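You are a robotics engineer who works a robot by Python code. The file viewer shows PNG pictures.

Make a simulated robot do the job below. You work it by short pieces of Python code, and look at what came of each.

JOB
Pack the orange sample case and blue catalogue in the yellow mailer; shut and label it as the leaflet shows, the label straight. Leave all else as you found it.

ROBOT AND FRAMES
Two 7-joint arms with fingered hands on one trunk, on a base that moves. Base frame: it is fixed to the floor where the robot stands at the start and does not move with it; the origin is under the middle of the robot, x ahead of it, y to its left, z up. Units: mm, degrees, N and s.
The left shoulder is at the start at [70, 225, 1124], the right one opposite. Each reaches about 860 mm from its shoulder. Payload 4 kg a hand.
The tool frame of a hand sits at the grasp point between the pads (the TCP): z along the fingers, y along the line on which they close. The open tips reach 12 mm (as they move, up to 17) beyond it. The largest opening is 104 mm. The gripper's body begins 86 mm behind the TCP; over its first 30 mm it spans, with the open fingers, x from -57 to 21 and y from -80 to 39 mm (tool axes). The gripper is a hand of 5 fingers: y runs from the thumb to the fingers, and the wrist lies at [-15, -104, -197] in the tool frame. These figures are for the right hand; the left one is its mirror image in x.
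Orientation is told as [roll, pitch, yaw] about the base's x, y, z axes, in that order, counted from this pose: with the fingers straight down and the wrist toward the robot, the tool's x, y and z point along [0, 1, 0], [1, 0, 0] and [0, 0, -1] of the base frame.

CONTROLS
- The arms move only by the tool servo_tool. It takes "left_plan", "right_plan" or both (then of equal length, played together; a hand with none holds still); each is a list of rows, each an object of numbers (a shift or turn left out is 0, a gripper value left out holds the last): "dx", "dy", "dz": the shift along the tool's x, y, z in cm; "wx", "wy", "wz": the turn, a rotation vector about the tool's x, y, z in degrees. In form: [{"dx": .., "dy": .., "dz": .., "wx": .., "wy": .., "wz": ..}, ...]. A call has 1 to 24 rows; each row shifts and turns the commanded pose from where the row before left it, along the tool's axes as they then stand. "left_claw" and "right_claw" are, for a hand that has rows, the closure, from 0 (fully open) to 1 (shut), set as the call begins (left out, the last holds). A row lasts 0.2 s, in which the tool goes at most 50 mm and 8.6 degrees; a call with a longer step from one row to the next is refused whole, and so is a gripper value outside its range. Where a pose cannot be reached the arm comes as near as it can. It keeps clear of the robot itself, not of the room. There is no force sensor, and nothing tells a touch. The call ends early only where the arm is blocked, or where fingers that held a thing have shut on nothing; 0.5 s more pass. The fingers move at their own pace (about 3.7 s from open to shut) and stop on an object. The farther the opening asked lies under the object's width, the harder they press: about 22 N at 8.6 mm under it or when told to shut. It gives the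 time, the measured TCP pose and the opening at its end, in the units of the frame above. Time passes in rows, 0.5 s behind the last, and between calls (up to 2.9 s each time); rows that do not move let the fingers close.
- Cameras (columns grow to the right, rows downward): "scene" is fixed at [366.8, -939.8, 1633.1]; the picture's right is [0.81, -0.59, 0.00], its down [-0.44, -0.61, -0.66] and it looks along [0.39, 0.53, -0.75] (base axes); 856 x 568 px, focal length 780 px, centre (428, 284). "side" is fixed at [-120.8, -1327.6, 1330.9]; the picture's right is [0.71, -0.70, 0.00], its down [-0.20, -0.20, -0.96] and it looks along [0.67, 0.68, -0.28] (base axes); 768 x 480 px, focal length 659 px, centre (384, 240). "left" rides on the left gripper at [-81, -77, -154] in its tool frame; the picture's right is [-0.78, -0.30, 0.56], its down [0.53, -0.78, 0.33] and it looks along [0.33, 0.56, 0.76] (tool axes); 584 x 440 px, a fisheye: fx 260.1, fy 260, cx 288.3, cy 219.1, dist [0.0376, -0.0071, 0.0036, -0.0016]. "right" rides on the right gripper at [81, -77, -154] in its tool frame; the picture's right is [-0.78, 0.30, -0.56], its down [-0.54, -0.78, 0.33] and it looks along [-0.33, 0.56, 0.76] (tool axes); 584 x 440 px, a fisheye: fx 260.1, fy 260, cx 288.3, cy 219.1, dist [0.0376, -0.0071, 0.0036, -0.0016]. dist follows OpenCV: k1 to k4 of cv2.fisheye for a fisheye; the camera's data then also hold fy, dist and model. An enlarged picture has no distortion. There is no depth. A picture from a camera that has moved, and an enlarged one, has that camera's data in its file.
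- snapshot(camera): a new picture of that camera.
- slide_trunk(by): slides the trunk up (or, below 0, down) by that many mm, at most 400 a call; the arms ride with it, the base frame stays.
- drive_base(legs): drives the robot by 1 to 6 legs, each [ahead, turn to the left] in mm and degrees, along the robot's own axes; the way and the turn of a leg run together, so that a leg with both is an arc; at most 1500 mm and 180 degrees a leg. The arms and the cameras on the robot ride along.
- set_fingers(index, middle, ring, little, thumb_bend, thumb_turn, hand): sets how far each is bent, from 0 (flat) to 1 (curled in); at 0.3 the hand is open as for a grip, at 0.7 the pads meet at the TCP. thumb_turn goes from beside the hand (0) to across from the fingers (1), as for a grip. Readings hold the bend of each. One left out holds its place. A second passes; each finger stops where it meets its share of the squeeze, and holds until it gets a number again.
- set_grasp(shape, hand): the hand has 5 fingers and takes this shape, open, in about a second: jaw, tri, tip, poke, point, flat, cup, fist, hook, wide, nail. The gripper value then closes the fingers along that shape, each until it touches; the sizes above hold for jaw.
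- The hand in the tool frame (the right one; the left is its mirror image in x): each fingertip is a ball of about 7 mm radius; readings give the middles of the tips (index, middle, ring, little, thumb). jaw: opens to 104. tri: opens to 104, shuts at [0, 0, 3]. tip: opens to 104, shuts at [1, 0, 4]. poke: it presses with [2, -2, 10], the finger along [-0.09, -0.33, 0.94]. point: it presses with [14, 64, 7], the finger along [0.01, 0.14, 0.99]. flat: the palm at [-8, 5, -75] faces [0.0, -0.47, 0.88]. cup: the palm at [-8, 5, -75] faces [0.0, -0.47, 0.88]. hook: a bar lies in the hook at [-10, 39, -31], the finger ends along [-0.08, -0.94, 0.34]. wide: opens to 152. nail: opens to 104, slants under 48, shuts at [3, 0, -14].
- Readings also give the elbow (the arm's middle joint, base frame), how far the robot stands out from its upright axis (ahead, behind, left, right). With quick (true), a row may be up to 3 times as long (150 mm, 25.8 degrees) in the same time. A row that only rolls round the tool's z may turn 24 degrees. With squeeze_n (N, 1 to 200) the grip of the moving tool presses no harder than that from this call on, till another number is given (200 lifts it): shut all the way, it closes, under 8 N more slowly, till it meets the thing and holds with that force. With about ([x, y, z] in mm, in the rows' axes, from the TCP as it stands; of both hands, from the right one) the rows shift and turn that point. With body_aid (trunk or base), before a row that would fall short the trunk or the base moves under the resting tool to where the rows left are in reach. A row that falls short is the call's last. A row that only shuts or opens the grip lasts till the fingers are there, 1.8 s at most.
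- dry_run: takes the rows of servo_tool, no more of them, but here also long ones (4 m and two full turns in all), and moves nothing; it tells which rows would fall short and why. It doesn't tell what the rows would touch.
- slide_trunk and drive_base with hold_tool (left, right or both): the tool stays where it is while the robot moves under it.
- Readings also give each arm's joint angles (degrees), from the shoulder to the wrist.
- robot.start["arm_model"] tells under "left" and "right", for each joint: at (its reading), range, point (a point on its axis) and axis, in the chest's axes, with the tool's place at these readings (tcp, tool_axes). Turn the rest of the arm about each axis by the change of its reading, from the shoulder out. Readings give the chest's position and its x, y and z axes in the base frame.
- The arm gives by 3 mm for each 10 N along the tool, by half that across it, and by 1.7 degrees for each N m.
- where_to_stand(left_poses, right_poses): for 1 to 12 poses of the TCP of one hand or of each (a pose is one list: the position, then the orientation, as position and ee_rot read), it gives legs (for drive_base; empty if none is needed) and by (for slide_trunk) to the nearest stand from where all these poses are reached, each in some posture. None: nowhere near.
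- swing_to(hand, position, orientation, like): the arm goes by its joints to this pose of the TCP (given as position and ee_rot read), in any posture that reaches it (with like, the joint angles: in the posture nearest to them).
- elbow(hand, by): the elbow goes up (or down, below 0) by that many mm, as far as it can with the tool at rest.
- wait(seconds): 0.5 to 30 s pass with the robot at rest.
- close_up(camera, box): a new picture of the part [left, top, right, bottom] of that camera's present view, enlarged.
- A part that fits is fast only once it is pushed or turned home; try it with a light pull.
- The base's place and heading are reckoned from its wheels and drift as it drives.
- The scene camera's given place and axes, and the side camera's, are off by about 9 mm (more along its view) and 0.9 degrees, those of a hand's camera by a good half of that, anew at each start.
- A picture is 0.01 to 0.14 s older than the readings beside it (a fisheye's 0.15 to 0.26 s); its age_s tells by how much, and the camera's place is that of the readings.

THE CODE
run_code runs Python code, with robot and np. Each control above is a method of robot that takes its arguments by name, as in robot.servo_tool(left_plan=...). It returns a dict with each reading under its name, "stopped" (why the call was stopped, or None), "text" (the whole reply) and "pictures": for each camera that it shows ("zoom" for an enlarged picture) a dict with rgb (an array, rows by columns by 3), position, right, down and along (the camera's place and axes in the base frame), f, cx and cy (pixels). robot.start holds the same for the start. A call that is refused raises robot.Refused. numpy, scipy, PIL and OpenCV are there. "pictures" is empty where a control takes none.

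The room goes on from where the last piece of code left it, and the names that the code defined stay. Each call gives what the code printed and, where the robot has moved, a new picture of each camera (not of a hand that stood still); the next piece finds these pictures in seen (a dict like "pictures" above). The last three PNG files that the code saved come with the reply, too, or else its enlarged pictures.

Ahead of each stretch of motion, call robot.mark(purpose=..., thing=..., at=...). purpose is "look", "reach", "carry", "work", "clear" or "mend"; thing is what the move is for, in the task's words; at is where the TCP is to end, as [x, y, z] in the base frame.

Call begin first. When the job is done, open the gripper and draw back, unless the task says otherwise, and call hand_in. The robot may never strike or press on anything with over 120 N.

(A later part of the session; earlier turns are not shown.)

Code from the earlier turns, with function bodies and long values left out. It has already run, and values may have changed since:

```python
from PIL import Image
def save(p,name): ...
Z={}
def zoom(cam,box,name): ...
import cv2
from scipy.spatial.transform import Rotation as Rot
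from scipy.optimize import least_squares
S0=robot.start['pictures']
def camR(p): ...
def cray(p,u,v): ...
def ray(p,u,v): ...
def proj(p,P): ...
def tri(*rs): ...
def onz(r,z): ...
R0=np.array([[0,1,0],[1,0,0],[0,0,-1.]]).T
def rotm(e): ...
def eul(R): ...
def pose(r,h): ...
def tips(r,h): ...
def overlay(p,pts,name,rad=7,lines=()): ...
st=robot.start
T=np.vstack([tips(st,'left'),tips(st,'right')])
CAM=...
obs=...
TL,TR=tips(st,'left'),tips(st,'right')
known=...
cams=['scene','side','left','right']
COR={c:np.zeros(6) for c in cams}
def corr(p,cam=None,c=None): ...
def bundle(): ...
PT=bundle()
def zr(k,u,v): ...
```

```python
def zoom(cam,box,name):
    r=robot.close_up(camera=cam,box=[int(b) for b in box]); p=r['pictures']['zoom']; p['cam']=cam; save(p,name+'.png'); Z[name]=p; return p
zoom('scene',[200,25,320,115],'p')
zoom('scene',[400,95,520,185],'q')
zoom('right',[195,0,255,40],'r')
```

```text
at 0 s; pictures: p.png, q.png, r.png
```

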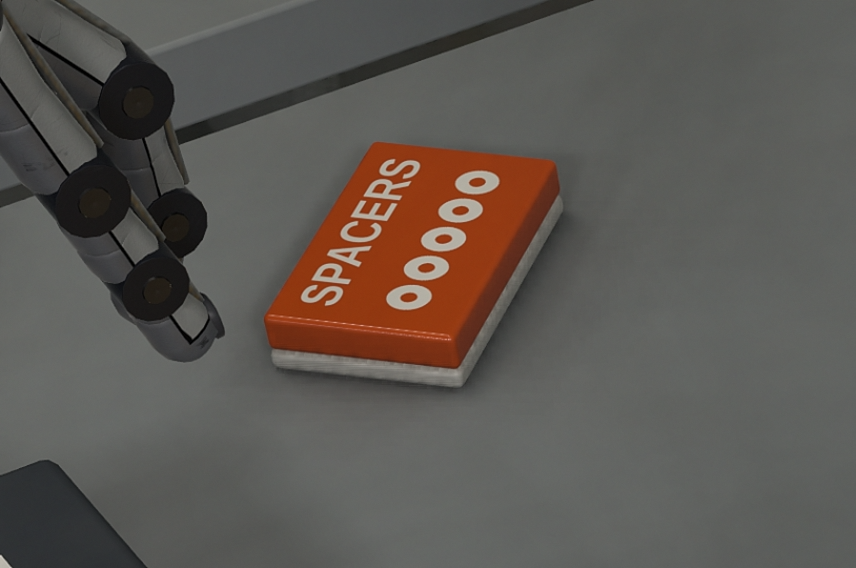

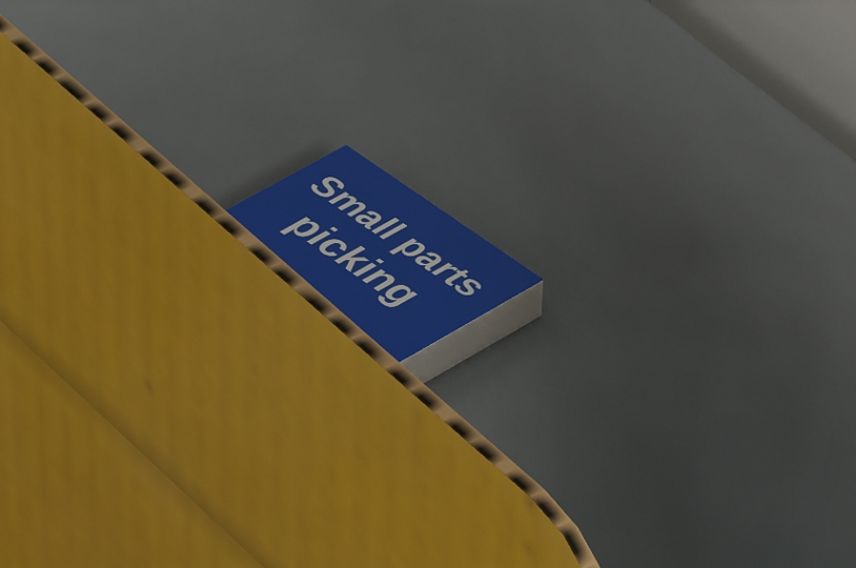

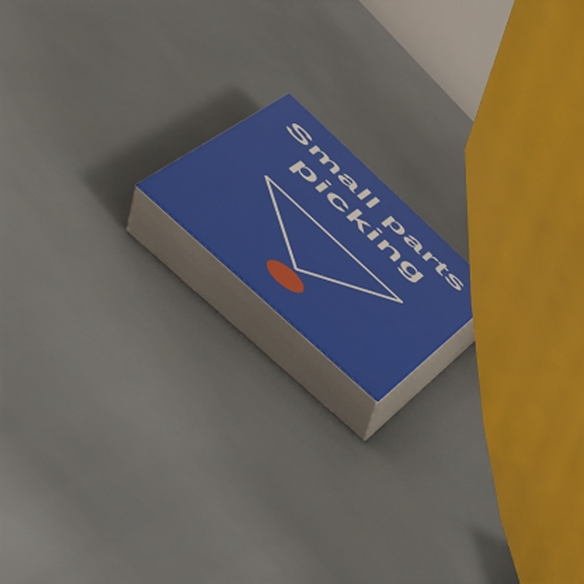

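```python
def vert(r,P):
    o,d=r; t=((P[:2]-o[:2])@d[:2])/(d[:2]@d[:2]); return o+t*d
print('cat bottom',vert(zr('q',542,316),PT['catBR']),vert(zr('q',543,280),PT['catBR']))
for z in (863,867,870):
    print(z,[onz(zr('r',*q),z) for q in [(289,94),(135,186),(378,402)]],[onz(zr('q',*q),z) for q in [(346,145),(543,280)]])
    print('  ',[onz(zr('d',*q),z) for q in [(60,357),(121,439),(219,360),(142,282)]])
for q,b in [((135,186),(127,230)),((378,402),(365,441))]:
    P=onz(zr('r',*q),867); print(vert(zr('r',*b),P))
for zt in (847,852):
    B=[onz(zr('p',*q),zt) for q in [(272,366),(462,388),(564,209)]]; print('case bottom',B)
    print([vert(zr('p',*q),b) for q,b in zip([(264,317),(457,340),(555,161)],B)])
    C=[onz(zr('p',*q),zt+20) for q in [(264,317),(457,340),(555,161),(373,141)]]; print(C,[np.linalg.norm(C[i]-C[i-1]) for i in range(4)])
for c in cams: S0[c]['cam']=c; Z['0'+c]=S0[c]
print('table corner',tri(zr('0scene',68,100),zr('t3',27,348)))
for z in (847,852): print('edge',[onz(zr('0scene',*q),z) for q in [(68,100),(378,566),(372,0)]],[onz(zr('0side',*q),z) for q in [(110,241),(548,463),(732,323)]])
print('printer',[onz(zr('a',*q),926) for q in [(186,292),(284,424),(502,335),(398,213)]],[onz(zr('a',*q),852) for q in [(322,543),(532,456)]])
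print('label',[onz(zr('a',*q),927) for q in [(133,336),(194,424),(429,330),(362,250)]])
print('bar',[onz(zr('a',*q),924) for q in [(173,307),(255,418),(271,411)]])
print('green',[onz(zr('d',*q),872) for q in [(297,285),(331,207),(380,283)]])
print('leaflet',[onz(zr('0scene',*q),852) for q in [(705,558),(838,478),(524,334)]])
```

```text
cat bottom [1011.5 -195.4  851.7] [1011.3 -195.2  862.9]
863 [array([1005.5, -122.3,  863. ]), array([ 901., -131.,  863.]), array([ 907.7, -204.1,  863. ])] [array([1005.5, -122.1,  863. ]), array([1011.3, -195.3,  863. ])]
   [array([1006. , -122.8,  863. ]), array([ 903.1, -131.2,  863. ]), array([ 905.2, -204.2,  863. ]), array([1010.8, -195. ,  863. ])]
867 [array([ 996.3, -125.9,  867. ]), array([ 893.2, -134.5,  867. ]), array([ 899.9, -206.6,  867. ])] [array([1002.2, -126.4,  867. ]), array([1007.9, -199.2,  867. ])]
   [array([1000.7, -123.4,  867. ]), array([ 898.9, -131.7,  867. ]), array([ 901. , -203.9,  867. ]), array([1005.4, -194.8,  867. ])]
870 [array([ 989.5, -128.5,  870. ]), array([ 887.4, -137. ,  870. ]), array([ 894. , -208.4,  870. ])] [array([ 999.7, -129.5,  870. ]), array([1005.4, -202.1,  870. ])]
   [array([ 996.7, -123.9,  870. ]), array([ 895.8, -132.1,  870. ]), array([ 897.8, -203.7,  870. ]), array([1001.4, -194.7,  870. ])]
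[ 893.3 -134.7  856.5]
[ 899.9 -206.6  856.1]
case bottom [array([784.6, 195.2, 847. ]), array([821.6, 154.5, 847. ]), array([887.5, 215.1, 847. ])]
[array([785.4, 195. , 862.5]), array([822.6, 154.1, 862.1]), array([887.2, 215.2, 862.5])]
[array([782.9, 188.3, 867. ]), array([819.7, 147.2, 867. ]), array([884.2, 208.5, 867. ]), array([847.9, 248.6, 867. ])] [np.float64(88.62441366346374), np.float64(55.22009593317519), np.float64(88.9767170658145), np.float64(54.04564200344387)]
case bottom [array([782., 188., 852.]), array([818.7, 147.5, 852. ]), array([884.2, 207.7, 852. ])]
[array([782.7, 187.7, 867.4]), array([819.7, 147.1, 867. ]), array([883.9, 207.8, 867.4])]
[array([780.2, 180.9, 872. ]), array([816.8, 140. , 872. ]), array([880.8, 201. , 872. ]), array([844.8, 240.8, 872. ])] [np.float64(88.04435374732493), np.float64(54.85867222505549), np.float64(88.3943512717175), np.float64(53.69190527027674)]
table corner (array([532.7, 313.3, 851.4]), [0.5, 0.5])
edge [array([533.4, 321.1, 847. ]), array([ 508.6, -658.1,  847. ]), array([1132.7,  288.8,  847. ])] [array([544.8, 339.4, 847. ]), array([ 508.7, -978.5,  847. ]), array([1113.8, -991.1,  847. ])]
edge [array([532.4, 313. , 852. ]), array([ 507.7, -659.9,  852. ]), array([1127.8,  280.9,  852. ])] [array([537.9, 322.2, 852. ]), array([ 502.2, -982. ,  852. ]), array([1101. , -994.6,  852. ])]
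printer [array([574.9,  80.2, 926. ]), array([572.2, -37.2, 926. ]), array([678.9, -38. , 926. ]), array([682.2,  78.1, 926. ])] [array([572.4, -33.4, 852. ]), array([679.9, -36.6, 852. ])]
label [array([542. ,  61.8, 927. ]), array([539.9, -14.5, 927. ]), array([653.2, -15.8, 927. ]), array([654.9,  59.5, 927. ])]
bar [array([566.1,  75.8, 924. ]), array([564.1, -23. , 924. ]), array([571.8, -22.7, 924. ])]
green [array([ 905. , -259.9,  872. ]), array([ 938.7, -299.8,  872. ]), array([ 867. , -289.1,  872. ])]
leaflet [array([ 779. , -850.7,  852. ]), array([ 964.5, -877.8,  852. ]), array([ 820.9, -524.1,  852. ])]
at 0 s; pictures: none, as the robot has not moved
```

```python
def onplane(r,P,n): o,d=r; return o+d*((P-o)@n)/(d@n)
yawB=np.radians(-1.25); H=np.array([749.9,-421.0,924.0])
ex=np.array([np.cos(yawB),np.sin(yawB),0]); ey=np.array([-np.sin(yawB),np.cos(yawB),0]); ez=np.array([0,0,1.])
RB=np.c_[ex,ey,ez]
def inB(P): return (P-H)@RB
for k,pts in [('m',[(205,165),(204,180),(125,206),(128,315),(150,385),(175,435),(198,460),(210,164),(209,75),(220,42),(240,34),(490,74),(516,92),(526,130),(525,230),(533,234),(534,252),(642,328),(638,460)]),('j',[(741,70),(712,122),(683,162),(652,177),(636,176)]),('h',[(740,112),(700,138),(660,146),(620,138)])]:
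    print(k,[inB(onplane(zr(k,*q),H,ex))[1:].round(0).tolist() for q in pts])
print('rim',[inB(onz(zr(k,*q),925)).round(1).tolist() for k,q in [('g',(109,318)),('g',(140,333)),('g',(613,101)),('g',(606,81)),('h',(148,380)),('h',(585,127)),('h',(152,402)),('h',(615,138)),('g',(305,566)),('h',(3,212))]])
print('notch',[inB(onplane(zr('j',*q),H-152*ex,ex)).round(0).tolist() for q in [(196,198),(214,228),(229,211)]])
p,R=pose(st,'right')
for nm,q,x in [('thIP',(262,323),0),('thMCP',(277,213),0),('thbase',(297,85),0),('iDIP',(540,271),6),('iPIP',(511,206),8),('litMCP',(535,110),-46),('litPIP',(608,203),-45),('litDIP',(628,247),-44)]:
    print(nm,(onplane(zr('n',*q),p+R[:,0]*x,R[:,0])-p)@R)
p,R=pose(st,'left')
for nm,k,q,x in [('thIP','t1',(158,300),0),('thMCP','t1',(163,140),0),('iPIP','t1',(618,72),-10),('iDIP','t1',(676,160),-8),('iMCP','a',(352,-5),-12)]:
    print(nm,(onplane(zr(k,*q),p+R[:,0]*x,R[:,0])-p)@R)
# leaflet: top view
src=np.float32([(378,289),(501,330),(460,426),(340,377)]); dst=np.float32([(0,118.5),(0,-118.5),(-153,-118.5),(-153,118.5)])
Hm=cv2.getPerspectiveTransform(src,dst)
print('label on lid',cv2.perspectiveTransform(np.float32([[(422,319),(461,332),(433,401),(394,385)]]),Hm))
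for z in (200,250,300,350):
    print(z,[np.linalg.norm(onz(zr('0scene',*q),z)[:2]).round() for q in [(0,441),(60,455),(105,500),(125,560)]],[np.linalg.norm(onz(zr('0left',*q),z)[:2]).round() for q in [(400,420),(460,386),(510,410)]],[np.linalg.norm(onz(zr('0right',*q),z)[:2]).round() for q in [(10,252),(55,290),(70,340)]])
zoom('side',[0,0,330,290],'s'); zoom('side',[30,240,420,480],'u');
```

```text
m [[107.0, 149.0], [108.0, 142.0], [169.0, 120.0], [169.0, 66.0], [154.0, 33.0], [135.0, 11.0], [118.0, 2.0], [104.0, 150.0], [103.0, 192.0], [95.0, 208.0], [80.0, 213.0], [-80.0, 214.0], [-95.0, 208.0], [-101.0, 193.0], [-101.0, 150.0], [-106.0, 149.0], [-107.0, 142.0], [-168.0, 120.0], [-167.0, 64.0]]
j [[-168.0, 65.0], [-152.0, 38.0], [-136.0, 16.0], [-117.0, 5.0], [-108.0, 3.0]]
h [[-168.0, 63.0], [-154.0, 38.0], [-139.0, 19.0], [-123.0, 5.0]]
rim [[-153.8, 118.0, 1.0], [-149.7, 108.6, 1.0], [-2.9, 110.1, 1.0], [-0.2, 117.9, 1.0], [-149.8, -111.8, 1.0], [-3.4, -111.7, 1.0], [-152.7, -118.2, 1.0], [1.1, -119.7, 1.0], [-153.4, 16.0, 1.0], [-152.7, -42.1, 1.0]]
notch [[-152.0, 11.0, -0.0], [-152.0, -1.0, -11.0], [-152.0, -12.0, -0.0]]
thIP [  0.  -52.1 -19.6]
thMCP [  0.  -44.1 -52.8]
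thbase [ -0.  -33.9 -91. ]
iDIP [  6.   51.6 -12.5]
iPIP [  8.   43.3 -36. ]
litMCP [-46.   19.5 -81.9]
litPIP [-45.   44.8 -47.2]
litDIP [-44.   52.1 -31.1]
thIP [ -0.  -52.5 -16.6]
thMCP [  0.  -41.9 -48.1]
iPIP [-10.   44.7 -35.1]
iDIP [ -8.   52.7 -10.8]
iMCP [-12.   28.4 -77.7]
label on lid [[[ -22.6   17.7]
  [ -22.   -56.5]
  [-133.7  -59. ]
  [-133.    17.1]]]
200 [np.float64(297.0), np.float64(276.0), np.float64(265.0), np.float64(284.0)] [np.float64(267.0), np.float64(287.0), np.float64(257.0)] [np.float64(272.0), np.float64(277.0), np.float64(281.0)]
250 [np.float64(265.0), np.float64(261.0), np.float64(271.0), np.float64(302.0)] [np.float64(272.0), np.float64(299.0), np.float64(263.0)] [np.float64(267.0), np.float64(286.0), np.float64(292.0)]
300 [np.float64(236.0), np.float64(251.0), np.float64(279.0), np.float64(321.0)] [np.float64(278.0), np.float64(312.0), np.float64(270.0)] [np.float64(264.0), np.float64(296.0), np.float64(303.0)]
350 [np.float64(212.0), np.float64(246.0), np.float64(292.0), np.float64(342.0)] [np.float64(285.0), np.float64(324.0), np.float64(278.0)] [np.float64(264.0), np.float64(306.0), np.float64(314.0)]
at 0 s; pictures: s.png, u.png
```

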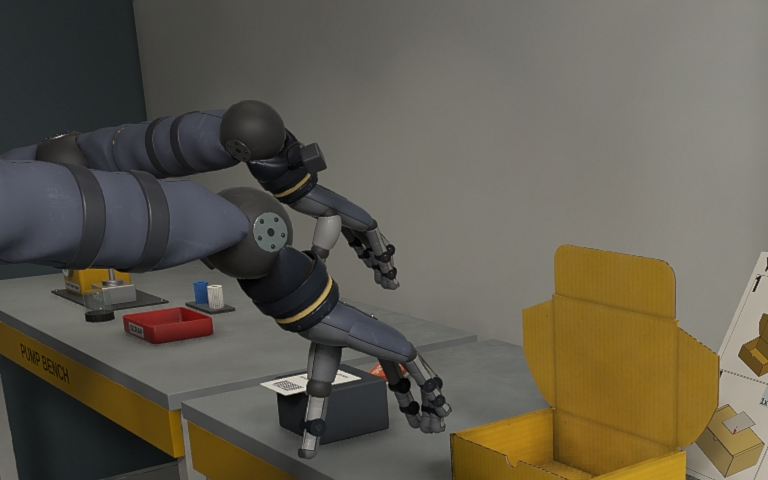

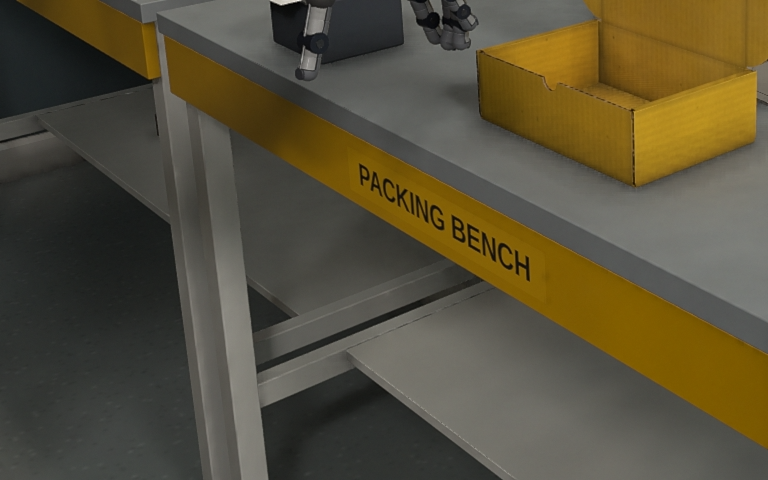

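```python
zoom('scene',[620,380,770,540],'v'); zoom('scene',[565,305,665,415],'w'); zoom('scene',[625,210,745,335],'x');
```

```text
at 0 s; pictures: v.png, w.png, x.png
```

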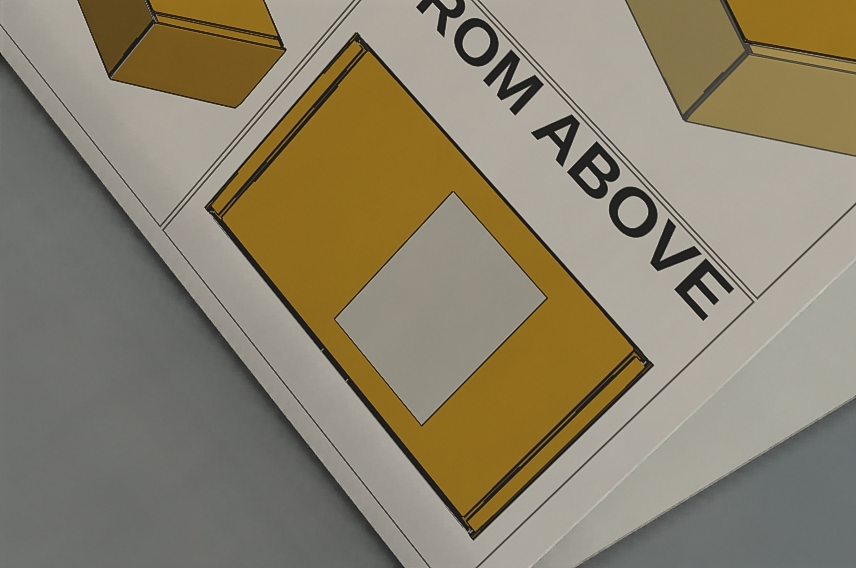

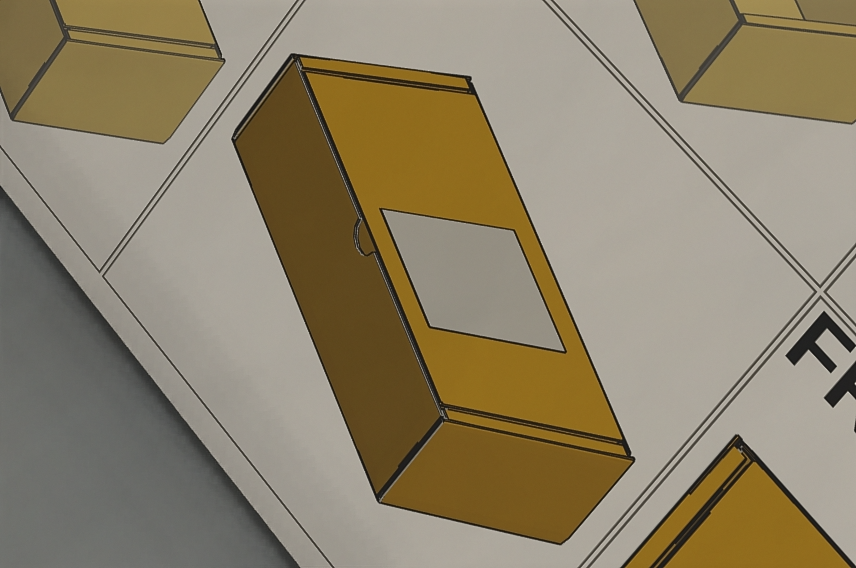

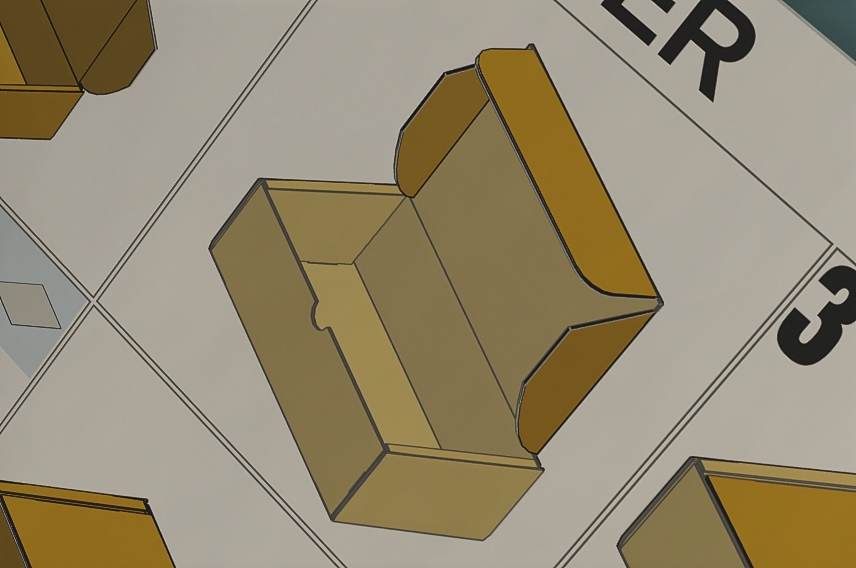

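```python
dst=np.float32([(1.5,119),(1.5,-119),(-154,-119),(-154,119)])
for src,lab in [([(356,33),(653,364),(473,539),(205,208)],[(453,192),(547,298),(422,426),(334,319)]),([(470,76),(634,459),(444,420),(293,54)],[(514,230),(566,352),(430,327),(380,208)])]:
    q=cv2.perspectiveTransform(np.float32([lab]),cv2.getPerspectiveTransform(np.float32(src),dst))[0]; print(q.tolist(),q.mean(0))
AM=robot.start['arm_model']
def rv(a,deg): a=np.array(a,float); return Rot.from_rotvec(a/np.linalg.norm(a)*np.radians(deg)).as_matrix()
def fk(h,q):
    m=AM[h]; R=np.eye(3); t=np.zeros(3); P=[];A=[]
    for i in range(7):
        p=np.array(m['point'][i]); a=np.array(m['axis'][i])
        P.append(R@p+t); A.append(R@a)
        Ri=rv(a,q[i]-m['at'][i]); t=t+R@(p-Ri@p); R=R@Ri
    return R@np.array(m['tcp'])+t, R@np.array(m['tool_axes']).T, np.array(P),np.array(A)
def ik(h,p,R,q0,stand,it=60):
    Rc=rv([0,0,1],stand[2]); c=np.array([stand[0],stand[1],stand[3]])
    pl=Rc.T@(np.array(p)-c); Rl=Rc.T@R; q=np.array(q0,float); rg=np.array(AM[h]['range'])
    for k in range(it):
        pp,RR,P,A=fk(h,q); e=np.r_[pl-pp,200*Rot.from_matrix(Rl@RR.T).as_rotvec()]
        if np.linalg.norm(e)<0.3: break
        J=np.vstack([np.cross(A,pp-P).T,200*A.T])
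        mar=np.minimum(q-rg[:,0],rg[:,1]-q); W=np.diag(np.clip(mar/25,0.05,1))
        dq=np.degrees(W@J.T@np.linalg.solve(J@W@J.T+100*np.eye(6),e)); dq*=min(1,12/np.abs(dq).max())
        q=np.clip(q+dq,rg[:,0]+1,rg[:,1]-1)
    return q,np.linalg.norm(e),P@Rc.T+c
def zy(z,y):
    z=np.array(z,float);z/=np.linalg.norm(z);y=np.array(y,float);y=y-z*(y@z);y/=np.linalg.norm(y);return np.c_[np.cross(y,z),y,z]
LP=[([834,198,870],rotm([0,0,-47])),([672,-472,873],rotm([0,0,-91])),([950,-163,867],rotm([0,0,-85])),([672,-378,870],rotm([0,0,-91])),
([762,-265,1000],zy([0,-1,-.3],[1,0,0])),([705,-345,1080],zy([0,-1,0],[0.1,0,1])),([555,24,927],zy([1,0,0],[0,0,1])),([625,-440,940],zy([1,0,-.15],[0,0,1]))]
RP=[([749,-500,1120],zy([0,1,0],[1,0,0])),([705,-500,1060],zy([0,1,0],[-.26,0,1])),([757,-580,1000],zy([0,1,-.3],[1,0,0])),([800,-460,1020],rotm([0,33,0])),([715,-440,945],rotm([0,33,0]))]
def pl(L): return [list(map(float,p))+eul(R).round(1).tolist() for p,R in L]
print(robot.where_to_stand(left_poses=pl(LP[:6]),right_poses=pl(RP))['text'])
print(robot.where_to_stand(left_poses=pl(LP),right_poses=pl(RP))['text'])
print(robot.where_to_stand(left_poses=pl(LP[:4]))['text'])
print(rotm([0,33,0]))
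```

```text
[[-19.80091094970703, 17.21761131286621], [-19.67632484436035, -58.00971221923828], [-133.0439453125, -58.1791877746582], [-133.15187072753906, 17.782489776611328]] [-76.4 -20.3]
[[-17.84698486328125, 18.960887908935547], [-17.84221649169922, -56.886470794677734], [-131.1844482421875, -56.91865158081055], [-131.78741455078125, 19.502056121826172]] [-74.7 -18.8]
legs: [[0.0, -31.0], [437.3, 0.0], [0.0, 31.0]]
by: 0.0
code14:32: UserWarning: Gimbal lock detected. Setting third angle to zero since it is not possible to uniquely determine all angles.
  print(robot.where_to_stand(left_poses=pl(LP),right_poses=pl(RP))['text'])
legs: [[0.0, -38.7], [480.2, 0.0], [0.0, 38.7]]
by: 100.0
legs: [[0.0, -31.0], [437.3, 0.0], [0.0, 31.0]]
by: 0.0
[[ 0.   0.8 -0.5]
 [ 1.   0.   0. ]
 [ 0.  -0.5 -0.8]]
at 0 s; pictures: scene, side
```

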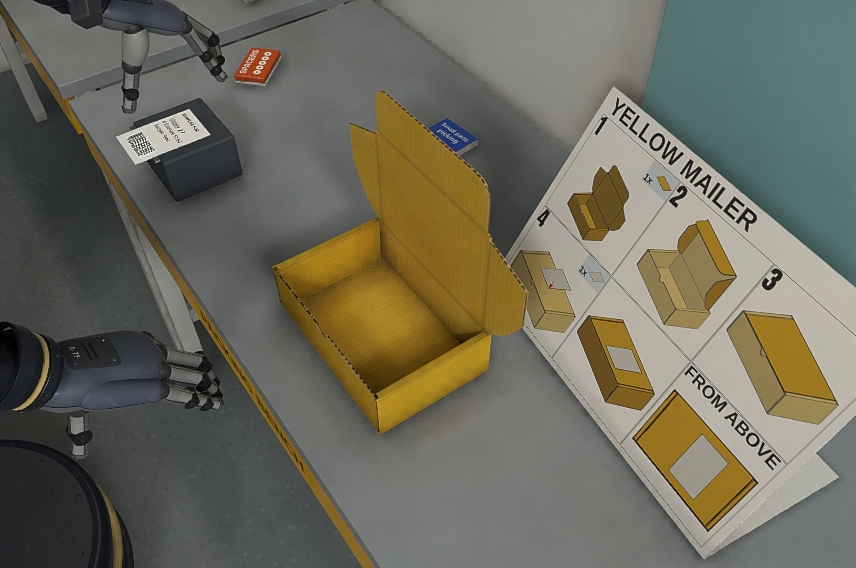

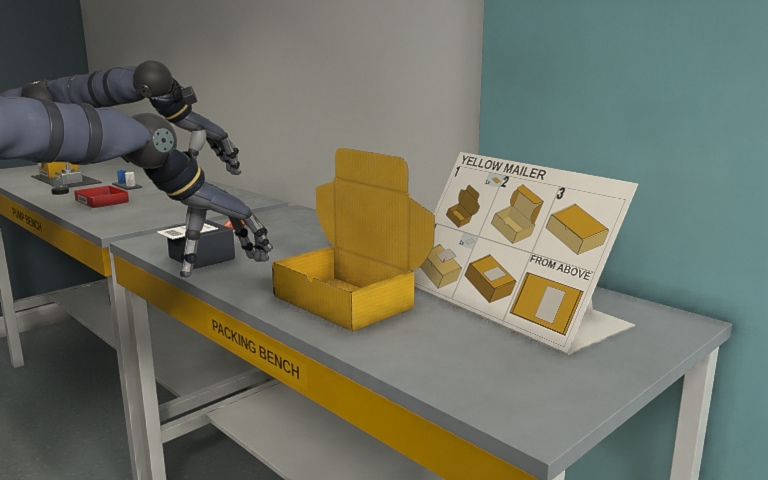

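```python
import warnings; warnings.filterwarnings('ignore')
print('shelf corner',[onplane(zr('u',345,351),np.array([0,y,0]),np.array([0,1,0])) for y in (220,250)])
print('apron',onplane(zr('u',172,92),np.array([0,305,0]),np.array([0,1,0])))
for stand in [(215,-330,-15,1124),(260,-330,-10,1124),(280,-320,-5,1124),(250,-320,-15,1124),(290,-300,0,1124)]:
    print(stand)
    for h,L in (('left',LP),('right',RP)):
        sh=np.array([stand[0],stand[1],stand[3]])+rv([0,0,1],stand[2])@np.array([70,225 if h=='left' else -225,0])
        print('  ',h,[int(np.linalg.norm(np.array(p)+R@np.array([15 if h=='left' else -15,-104,-197])-sh)) for p,R in L])
stand=(260,-330,-10,1124)
for h,L in (('left',LP),('right',RP)):
    q=st[h+'_joint angles']
    for p,R in L:
        q,e,P=ik(h,p,R,q,stand,150); print(h,p,round(e,1),q.round(),P[3].round(),P[5].round())
for e in (2,20,40,144):
    q=list(AM['left']['at']); q[3]=e; P=fk('left',q)[2]; print(e,np.linalg.norm(P[5]-P[1]))
```

```text
shelf corner [array([706.5, 220. , 319.5]), array([722.5, 250. , 299.9])]
apron [536.7 305.  742.2]
(215, -330, -15, 1124)
   left [602, 424, 622, 380, 332, 398, 346, 397]
   right [441, 561, 483, 613, 524]
(260, -330, -10, 1124)
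   left [576, 408, 594, 360, 305, 373, 340, 401]
   right [379, 501, 427, 550, 460]
(280, -320, -5, 1124)
   left [562, 419, 591, 367, 301, 374, 332, 415]
   right [347, 469, 400, 509, 418]
(250, -320, -15, 1124)
   left [570, 402, 586, 353, 297, 366, 341, 400]
   right [411, 531, 457, 578, 488]
(290, -300, 0, 1124)
   left [551, 443, 599, 388, 309, 386, 321, 438]
   right [333, 451, 392, 477, 383]
left [834, 198, 870] 260.4 [  30.   68.   -3.   57.  -90.   83. -171.] [ 500.  166. 1024.] [ 783.  283. 1076.]
left [672, -472, 873] 7.8 [ 101.   21. -112.  108.  -90.   32. -171.] [ 691.  -76. 1178.] [ 687. -368. 1070.]
left [950, -163, 867] 273.4 [  68.   34.  -47.   50.  -90.   82. -171.] [ 660.    4. 1032.] [ 961.  -62. 1072.]
left [672, -378, 870] 29.4 [ 106.   36. -120.  120.  -90.   29. -171.] [ 664.   10. 1191.] [ 683. -275. 1067.]
left [762, -265, 1000] 0.1 [ 109.   78. -128.  130.  -31.  -11. -167.] [ 504.  181. 1139.] [ 658.  -72. 1042.]
left [705, -345, 1080] 0.0 [  76.   60. -102.  116. -123.  -57. -155.] [ 590.  120. 1076.] [ 710. -148.  975.]
left [555, 24, 927] 118.0 [ 108.  146. -146.  125. -148.  -68. -171.] [ 156.  114. 1025.] [433.  97. 885.]
left [625, -440, 940] 497.0 [ 166.  146. -146.  143. -163.   43. -166.] [356.  79. 860.] [ 570.    3. 1072.]
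right [749, -500, 1120] 0.0 [ 41.  50. -29. 115. 107. -33.  57.] [ 401. -834.  969.] [ 644. -697. 1105.]
right [705, -500, 1060] 0.0 [ 30.   6.   3.  84. 136. -93. -74.] [ 464. -628.  851.] [ 746. -697.  963.]
right [757, -580, 1000] 0.1 [ 28.  50. -18. 104. 108. -51.  32.] [ 364. -828.  940.] [ 652. -773. 1042.]
right [800, -460, 1020] 0.0 [  90.   12.  -68.   69.   79. -108.   45.] [ 603. -669. 1134.] [ 820. -475. 1242.]
right [715, -440, 945] 0.0 [  79.   19.  -69.   96.   77. -107.   62.] [ 582. -708. 1072.] [ 735. -455. 1167.]
2 640.5893727717319
20 637.2228776475714
40 615.1150028604128
144 236.58625713449078
at 0 s; pictures: none, as the robot has not moved
```

```python
stand=(260,-350,-12,1124)
Rs=rv([0,0,1],stand[2]); hov=np.array([770,110,1040.])
p0=Rs.T@(hov-np.array([260,-350,0])); Rh=Rs.T@rotm([0,0,-47]); print(p0,eul(Rh))
for q0 in ([40,70,-20,70,90,-80,-10],[60,70,-50,80,90,-70,0],[80,70,-70,80,90,-70,0]):
    q,e,P=ik('left',p0,Rh,q0,(0,0,0,1124),150); print(q.round(),e,P[3],P[5])
    qq=q
    for p,R in LP[:4]:
        qq,e,PP=ik('left',p,R,qq,stand,150); print('    ',qq.round(),round(e,1),PP[3].round())
arm=np.vstack([np.linspace(P[1],P[3],10),np.linspace(P[3],P[5],10),np.linspace(P[5],p0,10)])
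lid=np.array([H+ey*v+ez*s for v in np.linspace(-169,169,20) for s in np.linspace(0,213,12) if abs(v)<107 or s<135])
leaf=np.array([a+(b-a)*t for a,b in zip(np.linspace([830,-440,852],[779,-851,852],10),np.linspace([982,-458,1116],[930,-870,1116],10)) for t in np.linspace(0,1,10)])
path=[(0,0,a) for a in np.linspace(0,-53.4,6)]+[(260*t,-350*t,-53.4) for t in np.linspace(.2,1,5)]+[(260,-350,a) for a in np.linspace(-45,-12,5)]
for x,y,a in path:
    W=arm@rv([0,0,1],a).T+[x,y,0]
    print(round(x),round(y),round(a),W[-1].round(),[int(np.linalg.norm(W[:,None]-O[None],axis=2).min()) for O in (lid,leaf)])
```

```text
[ 403.2  556.  1040. ] [  0.   0. -35.]
[ 35. 109. -33.  87. 133. -69. -52.] 0.007538140602981423 [  29.1  541.5 1211.6] [ 326.2  628.2 1237.2]
     [ 36.  82. -37.  54. 120. -73. -73.] 0.2 [ 488.  165. 1089.]
     [ 52.  22. -56. 113.  65. -80.  -6.] 0.0 [645. -89. 941.]
     [ 64.  39. -42.  53.  90. -87. -69.] 0.0 [ 654.    0. 1020.]
     [ 47.  39. -51. 122.  73. -77. -12.] 0.0 [615.   5. 952.]
[ 58. 101. -45.  87. 122. -77. -46.] 0.046093642754392 [  34.4  551.7 1162.9] [ 326.2  628.2 1237.2]
     [ 54.  84. -59.  54. 126. -70. -74.] 0.2 [ 489.  166. 1102.]
     [ 63.  27. -69. 113.  71. -69.  -1.] 0.2 [668. -68. 992.]
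     [ 69.  43. -57.  53. 101. -81. -69.] 0.0 [ 654.   14. 1044.]
     [ 60.  45. -66. 122.  78. -66.  -8.] 0.0 [ 633.   26. 1006.]
[ 82.  98. -63.  87. 116. -82. -43.] 0.019864418472201956 [  41.6  554.4 1137. ] [ 326.2  628.2 1237.2]
     [ 72.  85. -82.  54. 130. -69. -76.] 0.2 [ 490.  166. 1112.]
     [ 76.  30. -84. 113.  77. -56.   3.] 0.1 [ 687.  -57. 1056.]
     [ 76.  45. -74.  53. 113. -75. -71.] 0.2 [ 656.   23. 1072.]
     [ 76.  48. -85. 122.  83. -54.  -6.] 0.0 [ 648.   34. 1067.]
0 0 0 [ 403.  556. 1040.] [838, 1046]
0 0 -11 [ 499.  472. 1040.] [767, 987]
0 0 -21 [ 578.  371. 1040.] [647, 869]
0 0 -32 [ 637.  257. 1040.] [522, 747]
0 0 -43 [ 673.  135. 1040.] [395, 622]
0 0 -53 [ 687.    8. 1040.] [268, 502]
52 -70 -53 [ 739.  -62. 1040.] [190, 421]
104 -140 -53 [ 791. -132. 1040.] [125, 340]
156 -210 -53 [ 843. -202. 1040.] [102, 261]
208 -280 -53 [ 895. -272. 1040.] [141, 183]
260 -350 -53 [ 947. -342. 1040.] [189, 111]
260 -350 -45 [ 938. -242. 1040.] [184, 210]
260 -350 -37 [ 916. -146. 1040.] [193, 306]
260 -350 -28 [ 880.  -54. 1040.] [234, 399]
260 -350 -20 [ 831.   32. 1040.] [294, 489]
260 -350 -12 [ 770.  110. 1040.] [362, 575]
at 0 s; pictures: none, as the robot has not moved
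```

```python
p0[2]=1075
robot.mark(purpose='reach',thing='orange sample case',at=p0.round().tolist())
try:
    r=robot.swing_to(hand='left',position=p0.round().tolist(),orientation=[0,0,-35],like=[75,98,-60,87,116,-82,-43])
    print(r['text'])
except robot.Refused as e: print('refused',e)
```

```text
t: 6.5
left_position: [403.2, 556.0, 1074.3]
left_ee_rot: [0.1, 0.1, -35.1]
left_opening: 103.4
left_shape: jaw
left_bend: [0.3, 0.3, 0.3, 0.3, 0.3, 0.97]
left_fingertips: [[-5.4, 58.3, 2.7], [10.3, 58.5, 3.7], [28.4, 59.9, -0.7], [43.3, 56.7, -18.9], [0.2, -59.2, 2.3]]
left_joint angles: [77.5, 95.8, -52.2, 84.7, 114.5, -88.1, -40.8]
left_elbow: [55.3, 552.1, 1139.5]
right_position: [383.6, -474.8, 1015.2]
right_ee_rot: [0.1, 0.0, 0.0]
right_opening: 103.6
right_shape: jaw
right_bend: [0.3, 0.3, 0.3, 0.3, 0.3, 0.97]
right_fingertips: [[6.0, 58.2, 3.0], [-12.0, 59.3, 3.7], [-27.5, 58.5, 0.1], [-43.4, 56.8, -19.0], [1.0, -59.9, 1.7]]
right_joint angles: [39.8, 123.3, -42.7, 121.2, 106.8, -42.5, 9.8]
right_elbow: [-27.4, -507.6, 1267.2]
trunk travel left (down, up): [-619.0, 321.0]
robot x, y, heading: [-1.3, -1.4, 0.2]
stands out: [485.0, 270.0, 682.0, 579.0]
chest position: [-0.5, -0.4, 1123.2]
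chest axes: [[1.0, 0.0, -0.0001], [0.0, 1.0, -0.0001], [0.0001, 0.0001, 1.0]]
at 7 s; pictures: scene, left, side
```

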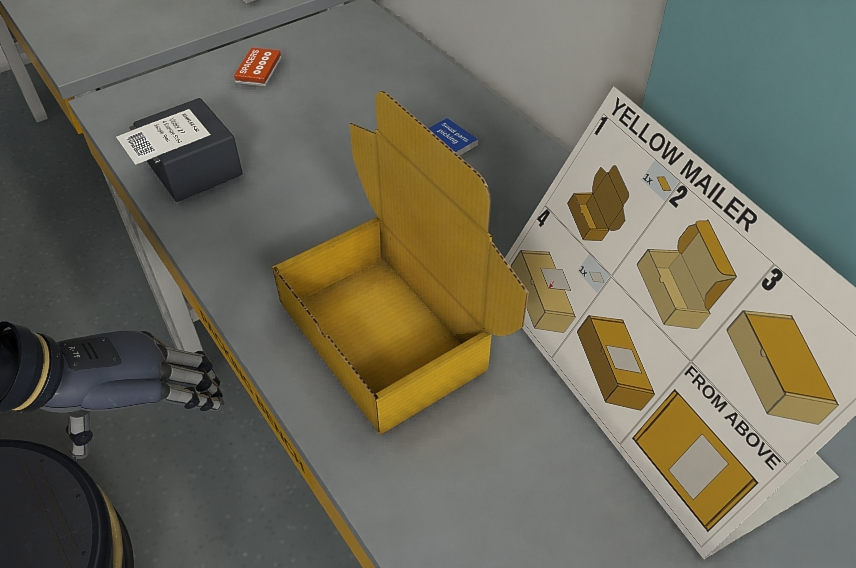

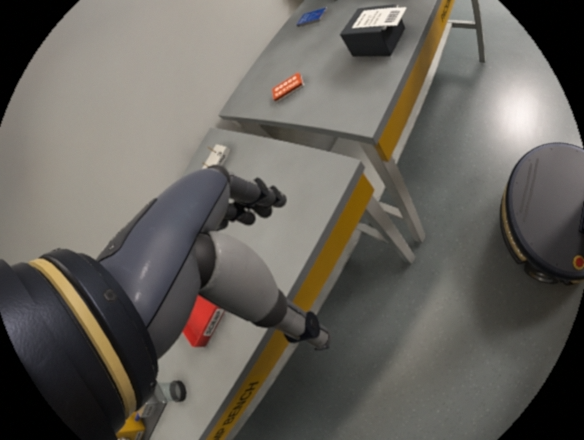

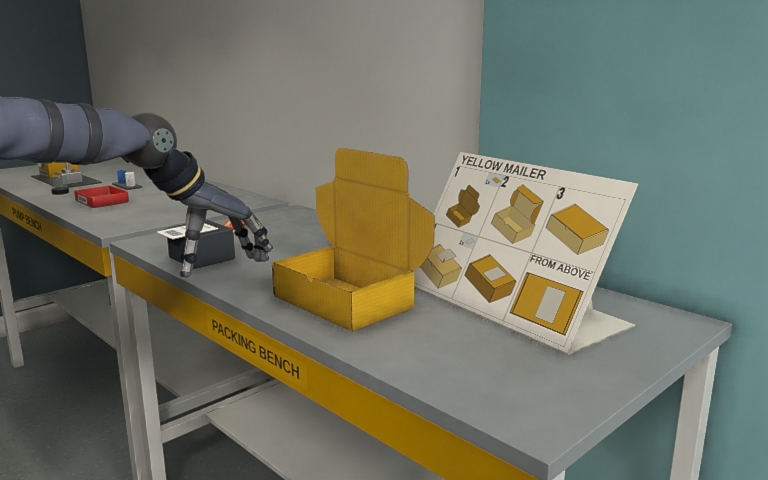

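```python
zoom('left',[260,60,320,115],'L1'); zoom('left',[335,0,415,62],'L2'); zoom('left',[285,0,340,40],'L3');
```

```text
at 7 s; pictures: L1.png, L2.png, L3.png
```

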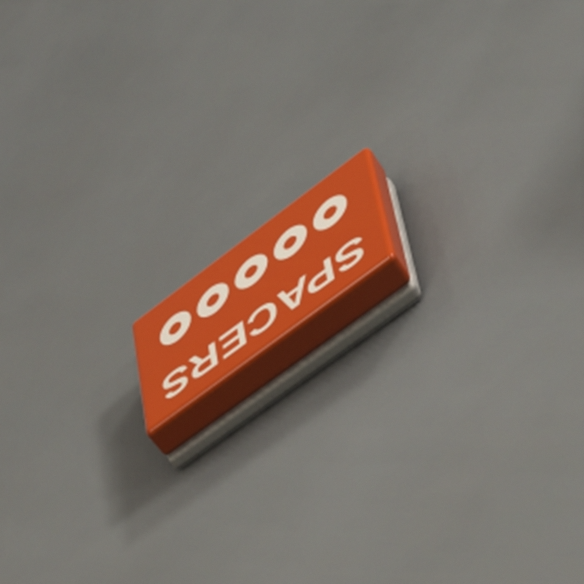

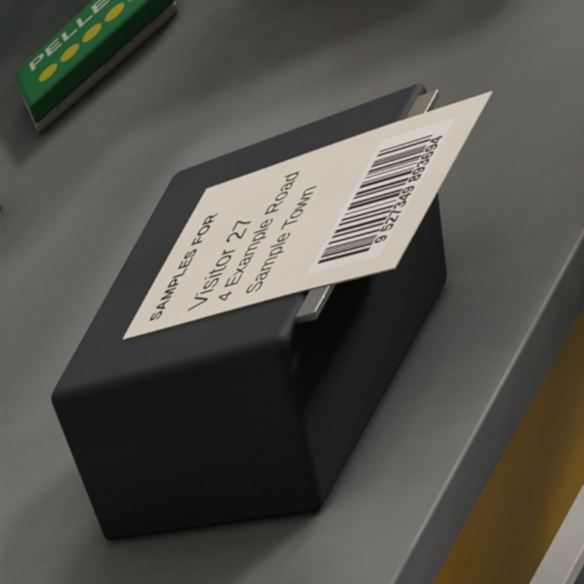

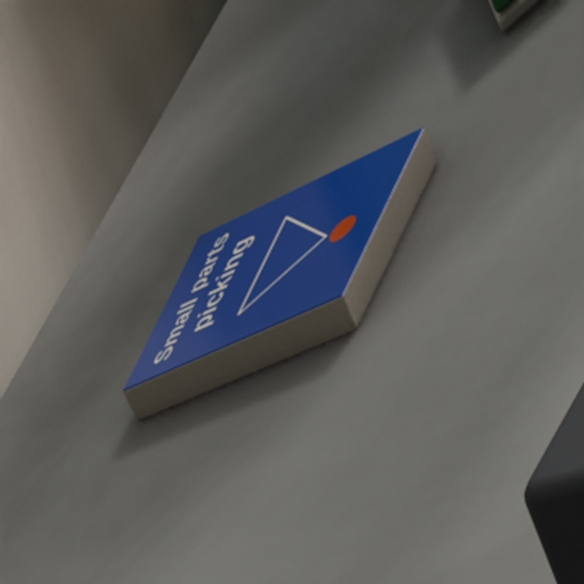

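```python
obs['labFL'].append(('L2',396,268)); obs['labFR'].append(('L2',492,92)); obs['labBR'].append(('L2',206,189)); obs['labBL']=[('L2',123,339),('a',362,250),('t1',515,401)]
obs['catBL']+=[('L3',124,390)]; obs['catBR']+=[('L3',198,237)]; obs['catFL']+=[('L3',342,296)]; obs['catFR']+=[('L3',423,128)]
obs['ring1']=[('L1',330,213),('p',408.5,297.5)]; obs['ring3']=[('L1',253,271.5),('p',443.5,239)]; obs['ring5']=[('L1',175,328.5),('p',477,182)]
obs['caseA']=[('L1',393,255),('p',264,317)]; obs['caseB']=[('L1',369,148),('p',457,340)]; obs['caseC']=[('L1',133,323),('p',555,161)]; obs['caseD']=[('L1',147,433),('p',373,141)]
obs['green']=[('L2',16,73),('d',331,207)]
PT=bundle()
for n in PT: print(n,PT[n],tri(*[zr(*o) for o in obs[n]])[1])
print(vert(zr('L3',357,328),PT['catFL']),vert(zr('L3',138,419),PT['catBL']),vert(zr('L1',421,297),PT['caseA']),vert(zr('p',462,388),PT['caseB']))
```

```text
scene [1.19, 0.42, -0.2, 0.09, -0.06, 0.28]
side [-2.28, -1.42, 0.5, -0.17, 0.59, 0.15]
left [-3.94, 3.67, -4.11, 0.04, -0.31, -0.3]
right [-2.32, -4.54, 2.52, 0.23, -0.2, 0.1]
rms 0.5347659615584139
FLt [ 599.7 -299.9  924.4] [0.6, 0.1, 0.7, 1.3]
FRt [ 594.5 -537.2  924.8] [0.7, 0.3, 0.8]
BRt [ 748.3 -541.2  924.4] [0.9, 0.8, 1.1, 2.0]
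BLt [ 753.4 -302.9  924.4] [0.3, 0.9, 0.6, 1.1]
FRb [ 594.7 -537.7  853.2] [0.3, 0.3, 0.5]
FLb [ 600.1 -301.5  852.9] [0.5, 0.6, 1.1]
BRb [ 748.2 -541.7  853.1] [0.1, 0.1]
lidTL [ 752.6 -314.4 1073.7] [0.4, 0.7, 1.1]
lidTR [ 749.6 -527.1 1073.3] [0.1, 0.1]
flapL [ 753.7 -252.8 1044. ] [0.3, 0.2, 0.6, 0.7]
labFL [542.5  63.3 924.9] [0.5, 0.1, 0.3, 0.7]
labFR [540.7 -12.7 924.8] [0.2, 0.2, 0.2, 0.3]
labBR [654.1 -15.4 926.1] [0.1, 0.5, 0.6, 0.4]
catBL [1006.8 -123.1  862.4] [0.3, 0.0, 0.4, 0.2]
catBR [1013.1 -195.5  862.2] [0.1, 0.6, 0.5]
catFL [ 903.4 -131.1  862.2] [0.6, 0.5, 0.1]
catFR [ 908.5 -204.4  862. ] [1.4, 0.6, 0.8]
sp1 [ 680.6 -309.8  919.2] [0.0, 0.0]
sp2 [ 750.5 -335.1  911.6] [0.3, 0.3, 0.3, 0.2]
sp3 [ 752.2 -303.8 1043.4] [0.3, 0.3, 0.4, 0.4]
leafTL [ 982.8 -458.2 1116.2] [0.4, 0.2, 0.3]
labBL [656.   60.5 925.7] [0.0, 0.1, 0.1]
ring1 [819.5 171.8 867.1] [0.2, 0.2]
ring3 [840.6 190.9 867.1] [0.1, 0.1]
ring5 [862.  210.7 867.2] [0.1, 0.1]
caseA [783.8 187.7 866.6] [0.1, 0.1]
caseB [820.8 147.6 865.6] [0.3, 0.3]
caseC [885.1 207.7 866.7] [0.1, 0.1]
caseD [848.9 247.7 866.8] [0.2, 0.2]
green [ 944.6 -301.8  866.9] [0.3, 0.3]
[ 903.  -131.5  850.9] [1007.  -122.8  851.4] [783.8 187.8 850.8] [820.  147.9 850.8]
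at 7 s; pictures: none, as the robot has not moved
```

```python
robot.mark(purpose='reach',thing='orange sample case',at=[770,110,1075])
r=robot.drive_base(legs=[[0,-53.5],[436,0],[0,41.3]])
print(r['text'])
```

```text
t: 13.6
left_position: [779.8, 116.8, 1074.0]
left_ee_rot: [-0.1, -0.1, -46.5]
left_opening: 103.4
left_shape: jaw
left_bend: [0.3, 0.3, 0.3, 0.3, 0.3, 0.97]
left_fingertips: [[-5.4, 58.3, 2.7], [10.3, 58.5, 3.7], [28.4, 59.9, -0.7], [43.3, 56.7, -18.9], [0.2, -59.2, 2.3]]
left_joint angles: [77.3, 96.1, -52.3, 84.8, 114.8, -87.5, -40.4]
left_elbow: [439.7, 188.1, 1139.3]
right_position: [549.8, -889.3, 1015.0]
right_ee_rot: [0.1, 0.0, -11.8]
right_opening: 103.6
right_shape: jaw
right_bend: [0.3, 0.3, 0.3, 0.3, 0.3, 0.97]
right_fingertips: [[6.0, 58.2, 3.0], [-12.0, 59.3, 3.7], [-27.5, 58.5, 0.1], [-43.4, 56.8, -19.0], [1.0, -59.9, 1.7]]
right_joint angles: [39.8, 123.2, -42.6, 121.3, 106.8, -42.6, 9.9]
right_elbow: [139.5, -835.0, 1263.6]
trunk travel left (down, up): [-619.0, 321.0]
robot x, y, heading: [274.4, -344.8, -11.9]
stands out: [485.0, 270.0, 682.0, 579.0]
chest position: [271.3, -346.1, 1122.8]
chest axes: [[0.9789, -0.2043, -0.0002], [0.2043, 0.9789, 0.0003], [0.0002, -0.0003, 1.0]]
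at 14 s; pictures: scene, right, left, side
```

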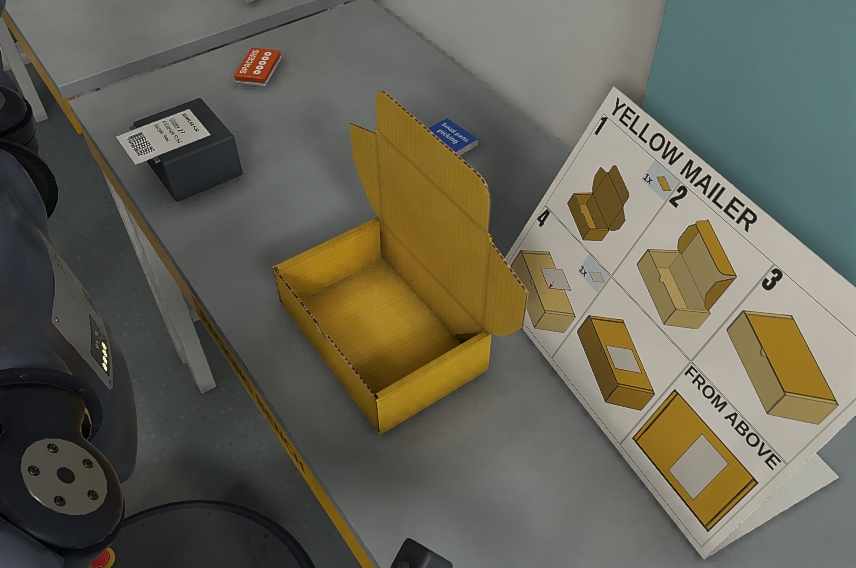

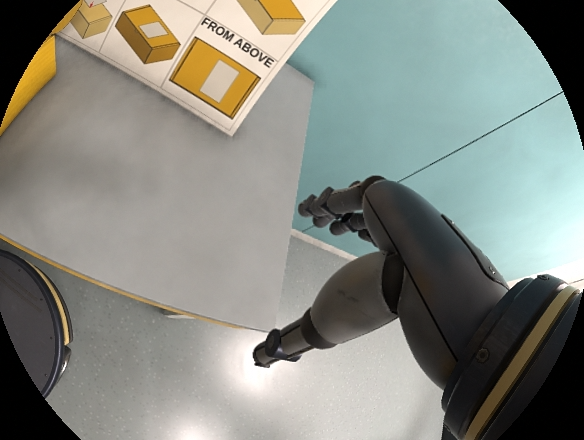

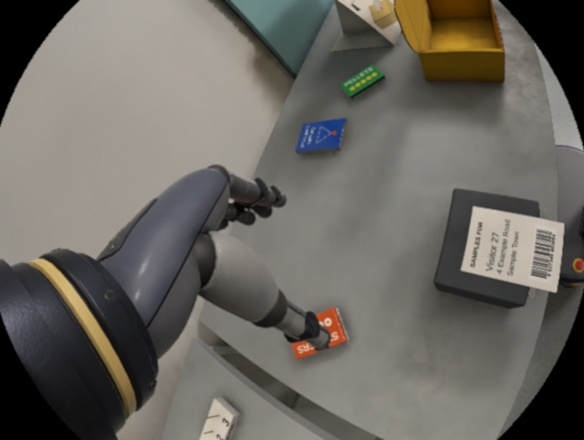

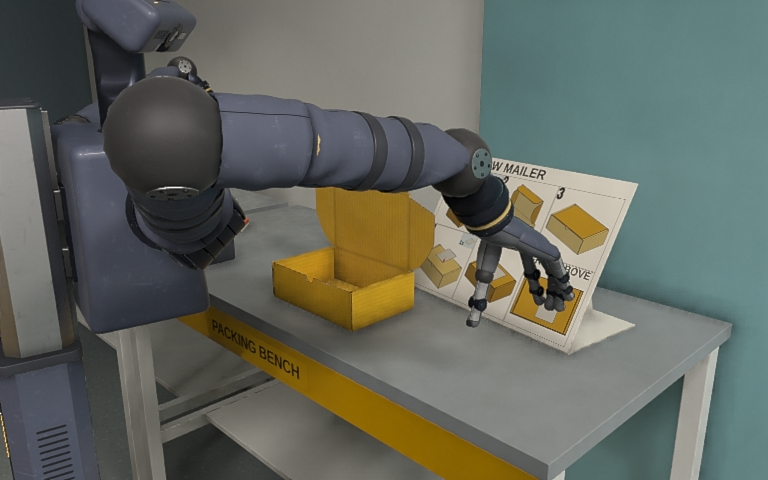

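```python
last=r
zoom('left',[425,180,575,315],'M1'); zoom('left',[285,55,395,165],'M2'); zoom('left',[280,295,360,370],'M3');
```

```text
at 14 s; pictures: M1.png, M2.png, M3.png
```

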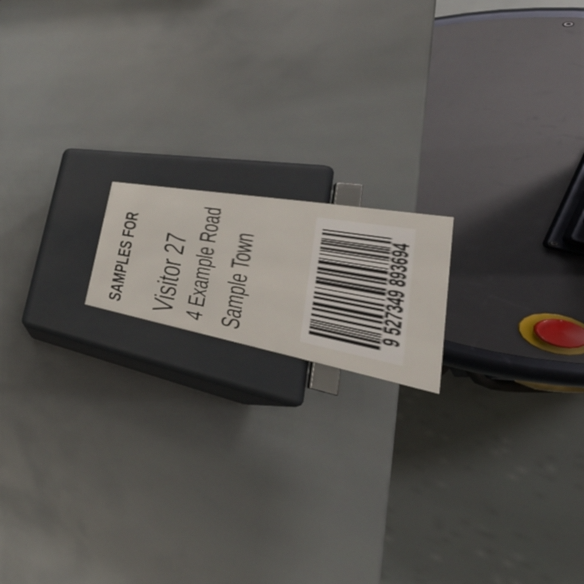

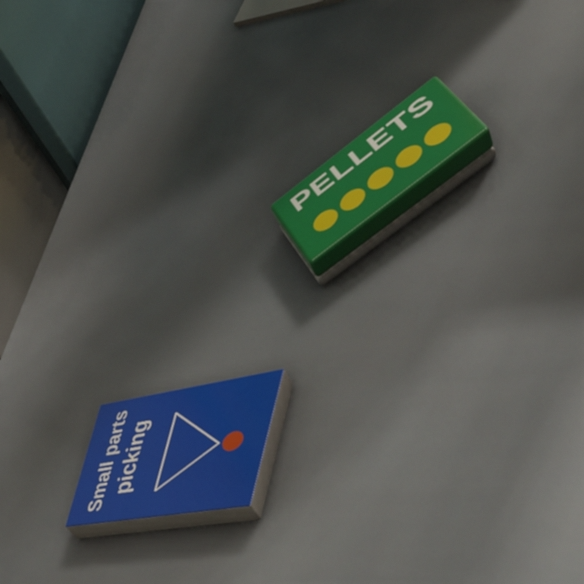

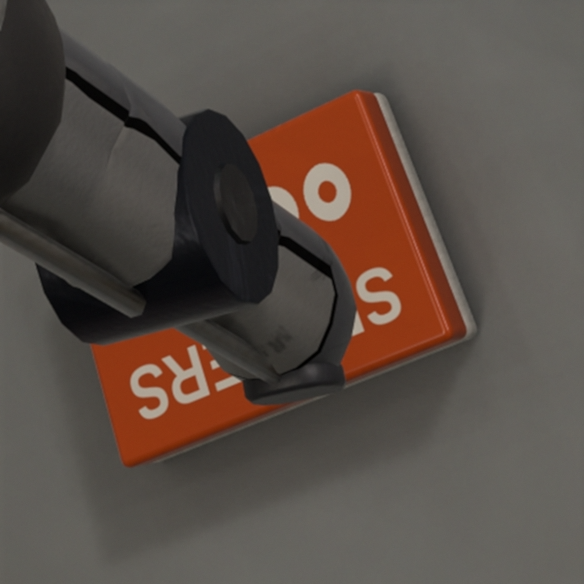

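```python
zoom('left',[400,0,520,95],'M4'); p=zoom('side',[450,255,590,335],'M5'); overlay(corr(p),tips(last,'right'),'M5'); print(proj(corr(p),tips(last,'right')))
zoom('right',[160,20,290,140],'M6');
```

```text
[[496.4 249.6]
 [555.2 274.5]
 [603.7 281.5]
 [657.8 227.2]
 [139.9 356.7]]
at 14 s; pictures: M4.png, M5.png, M6.png
```

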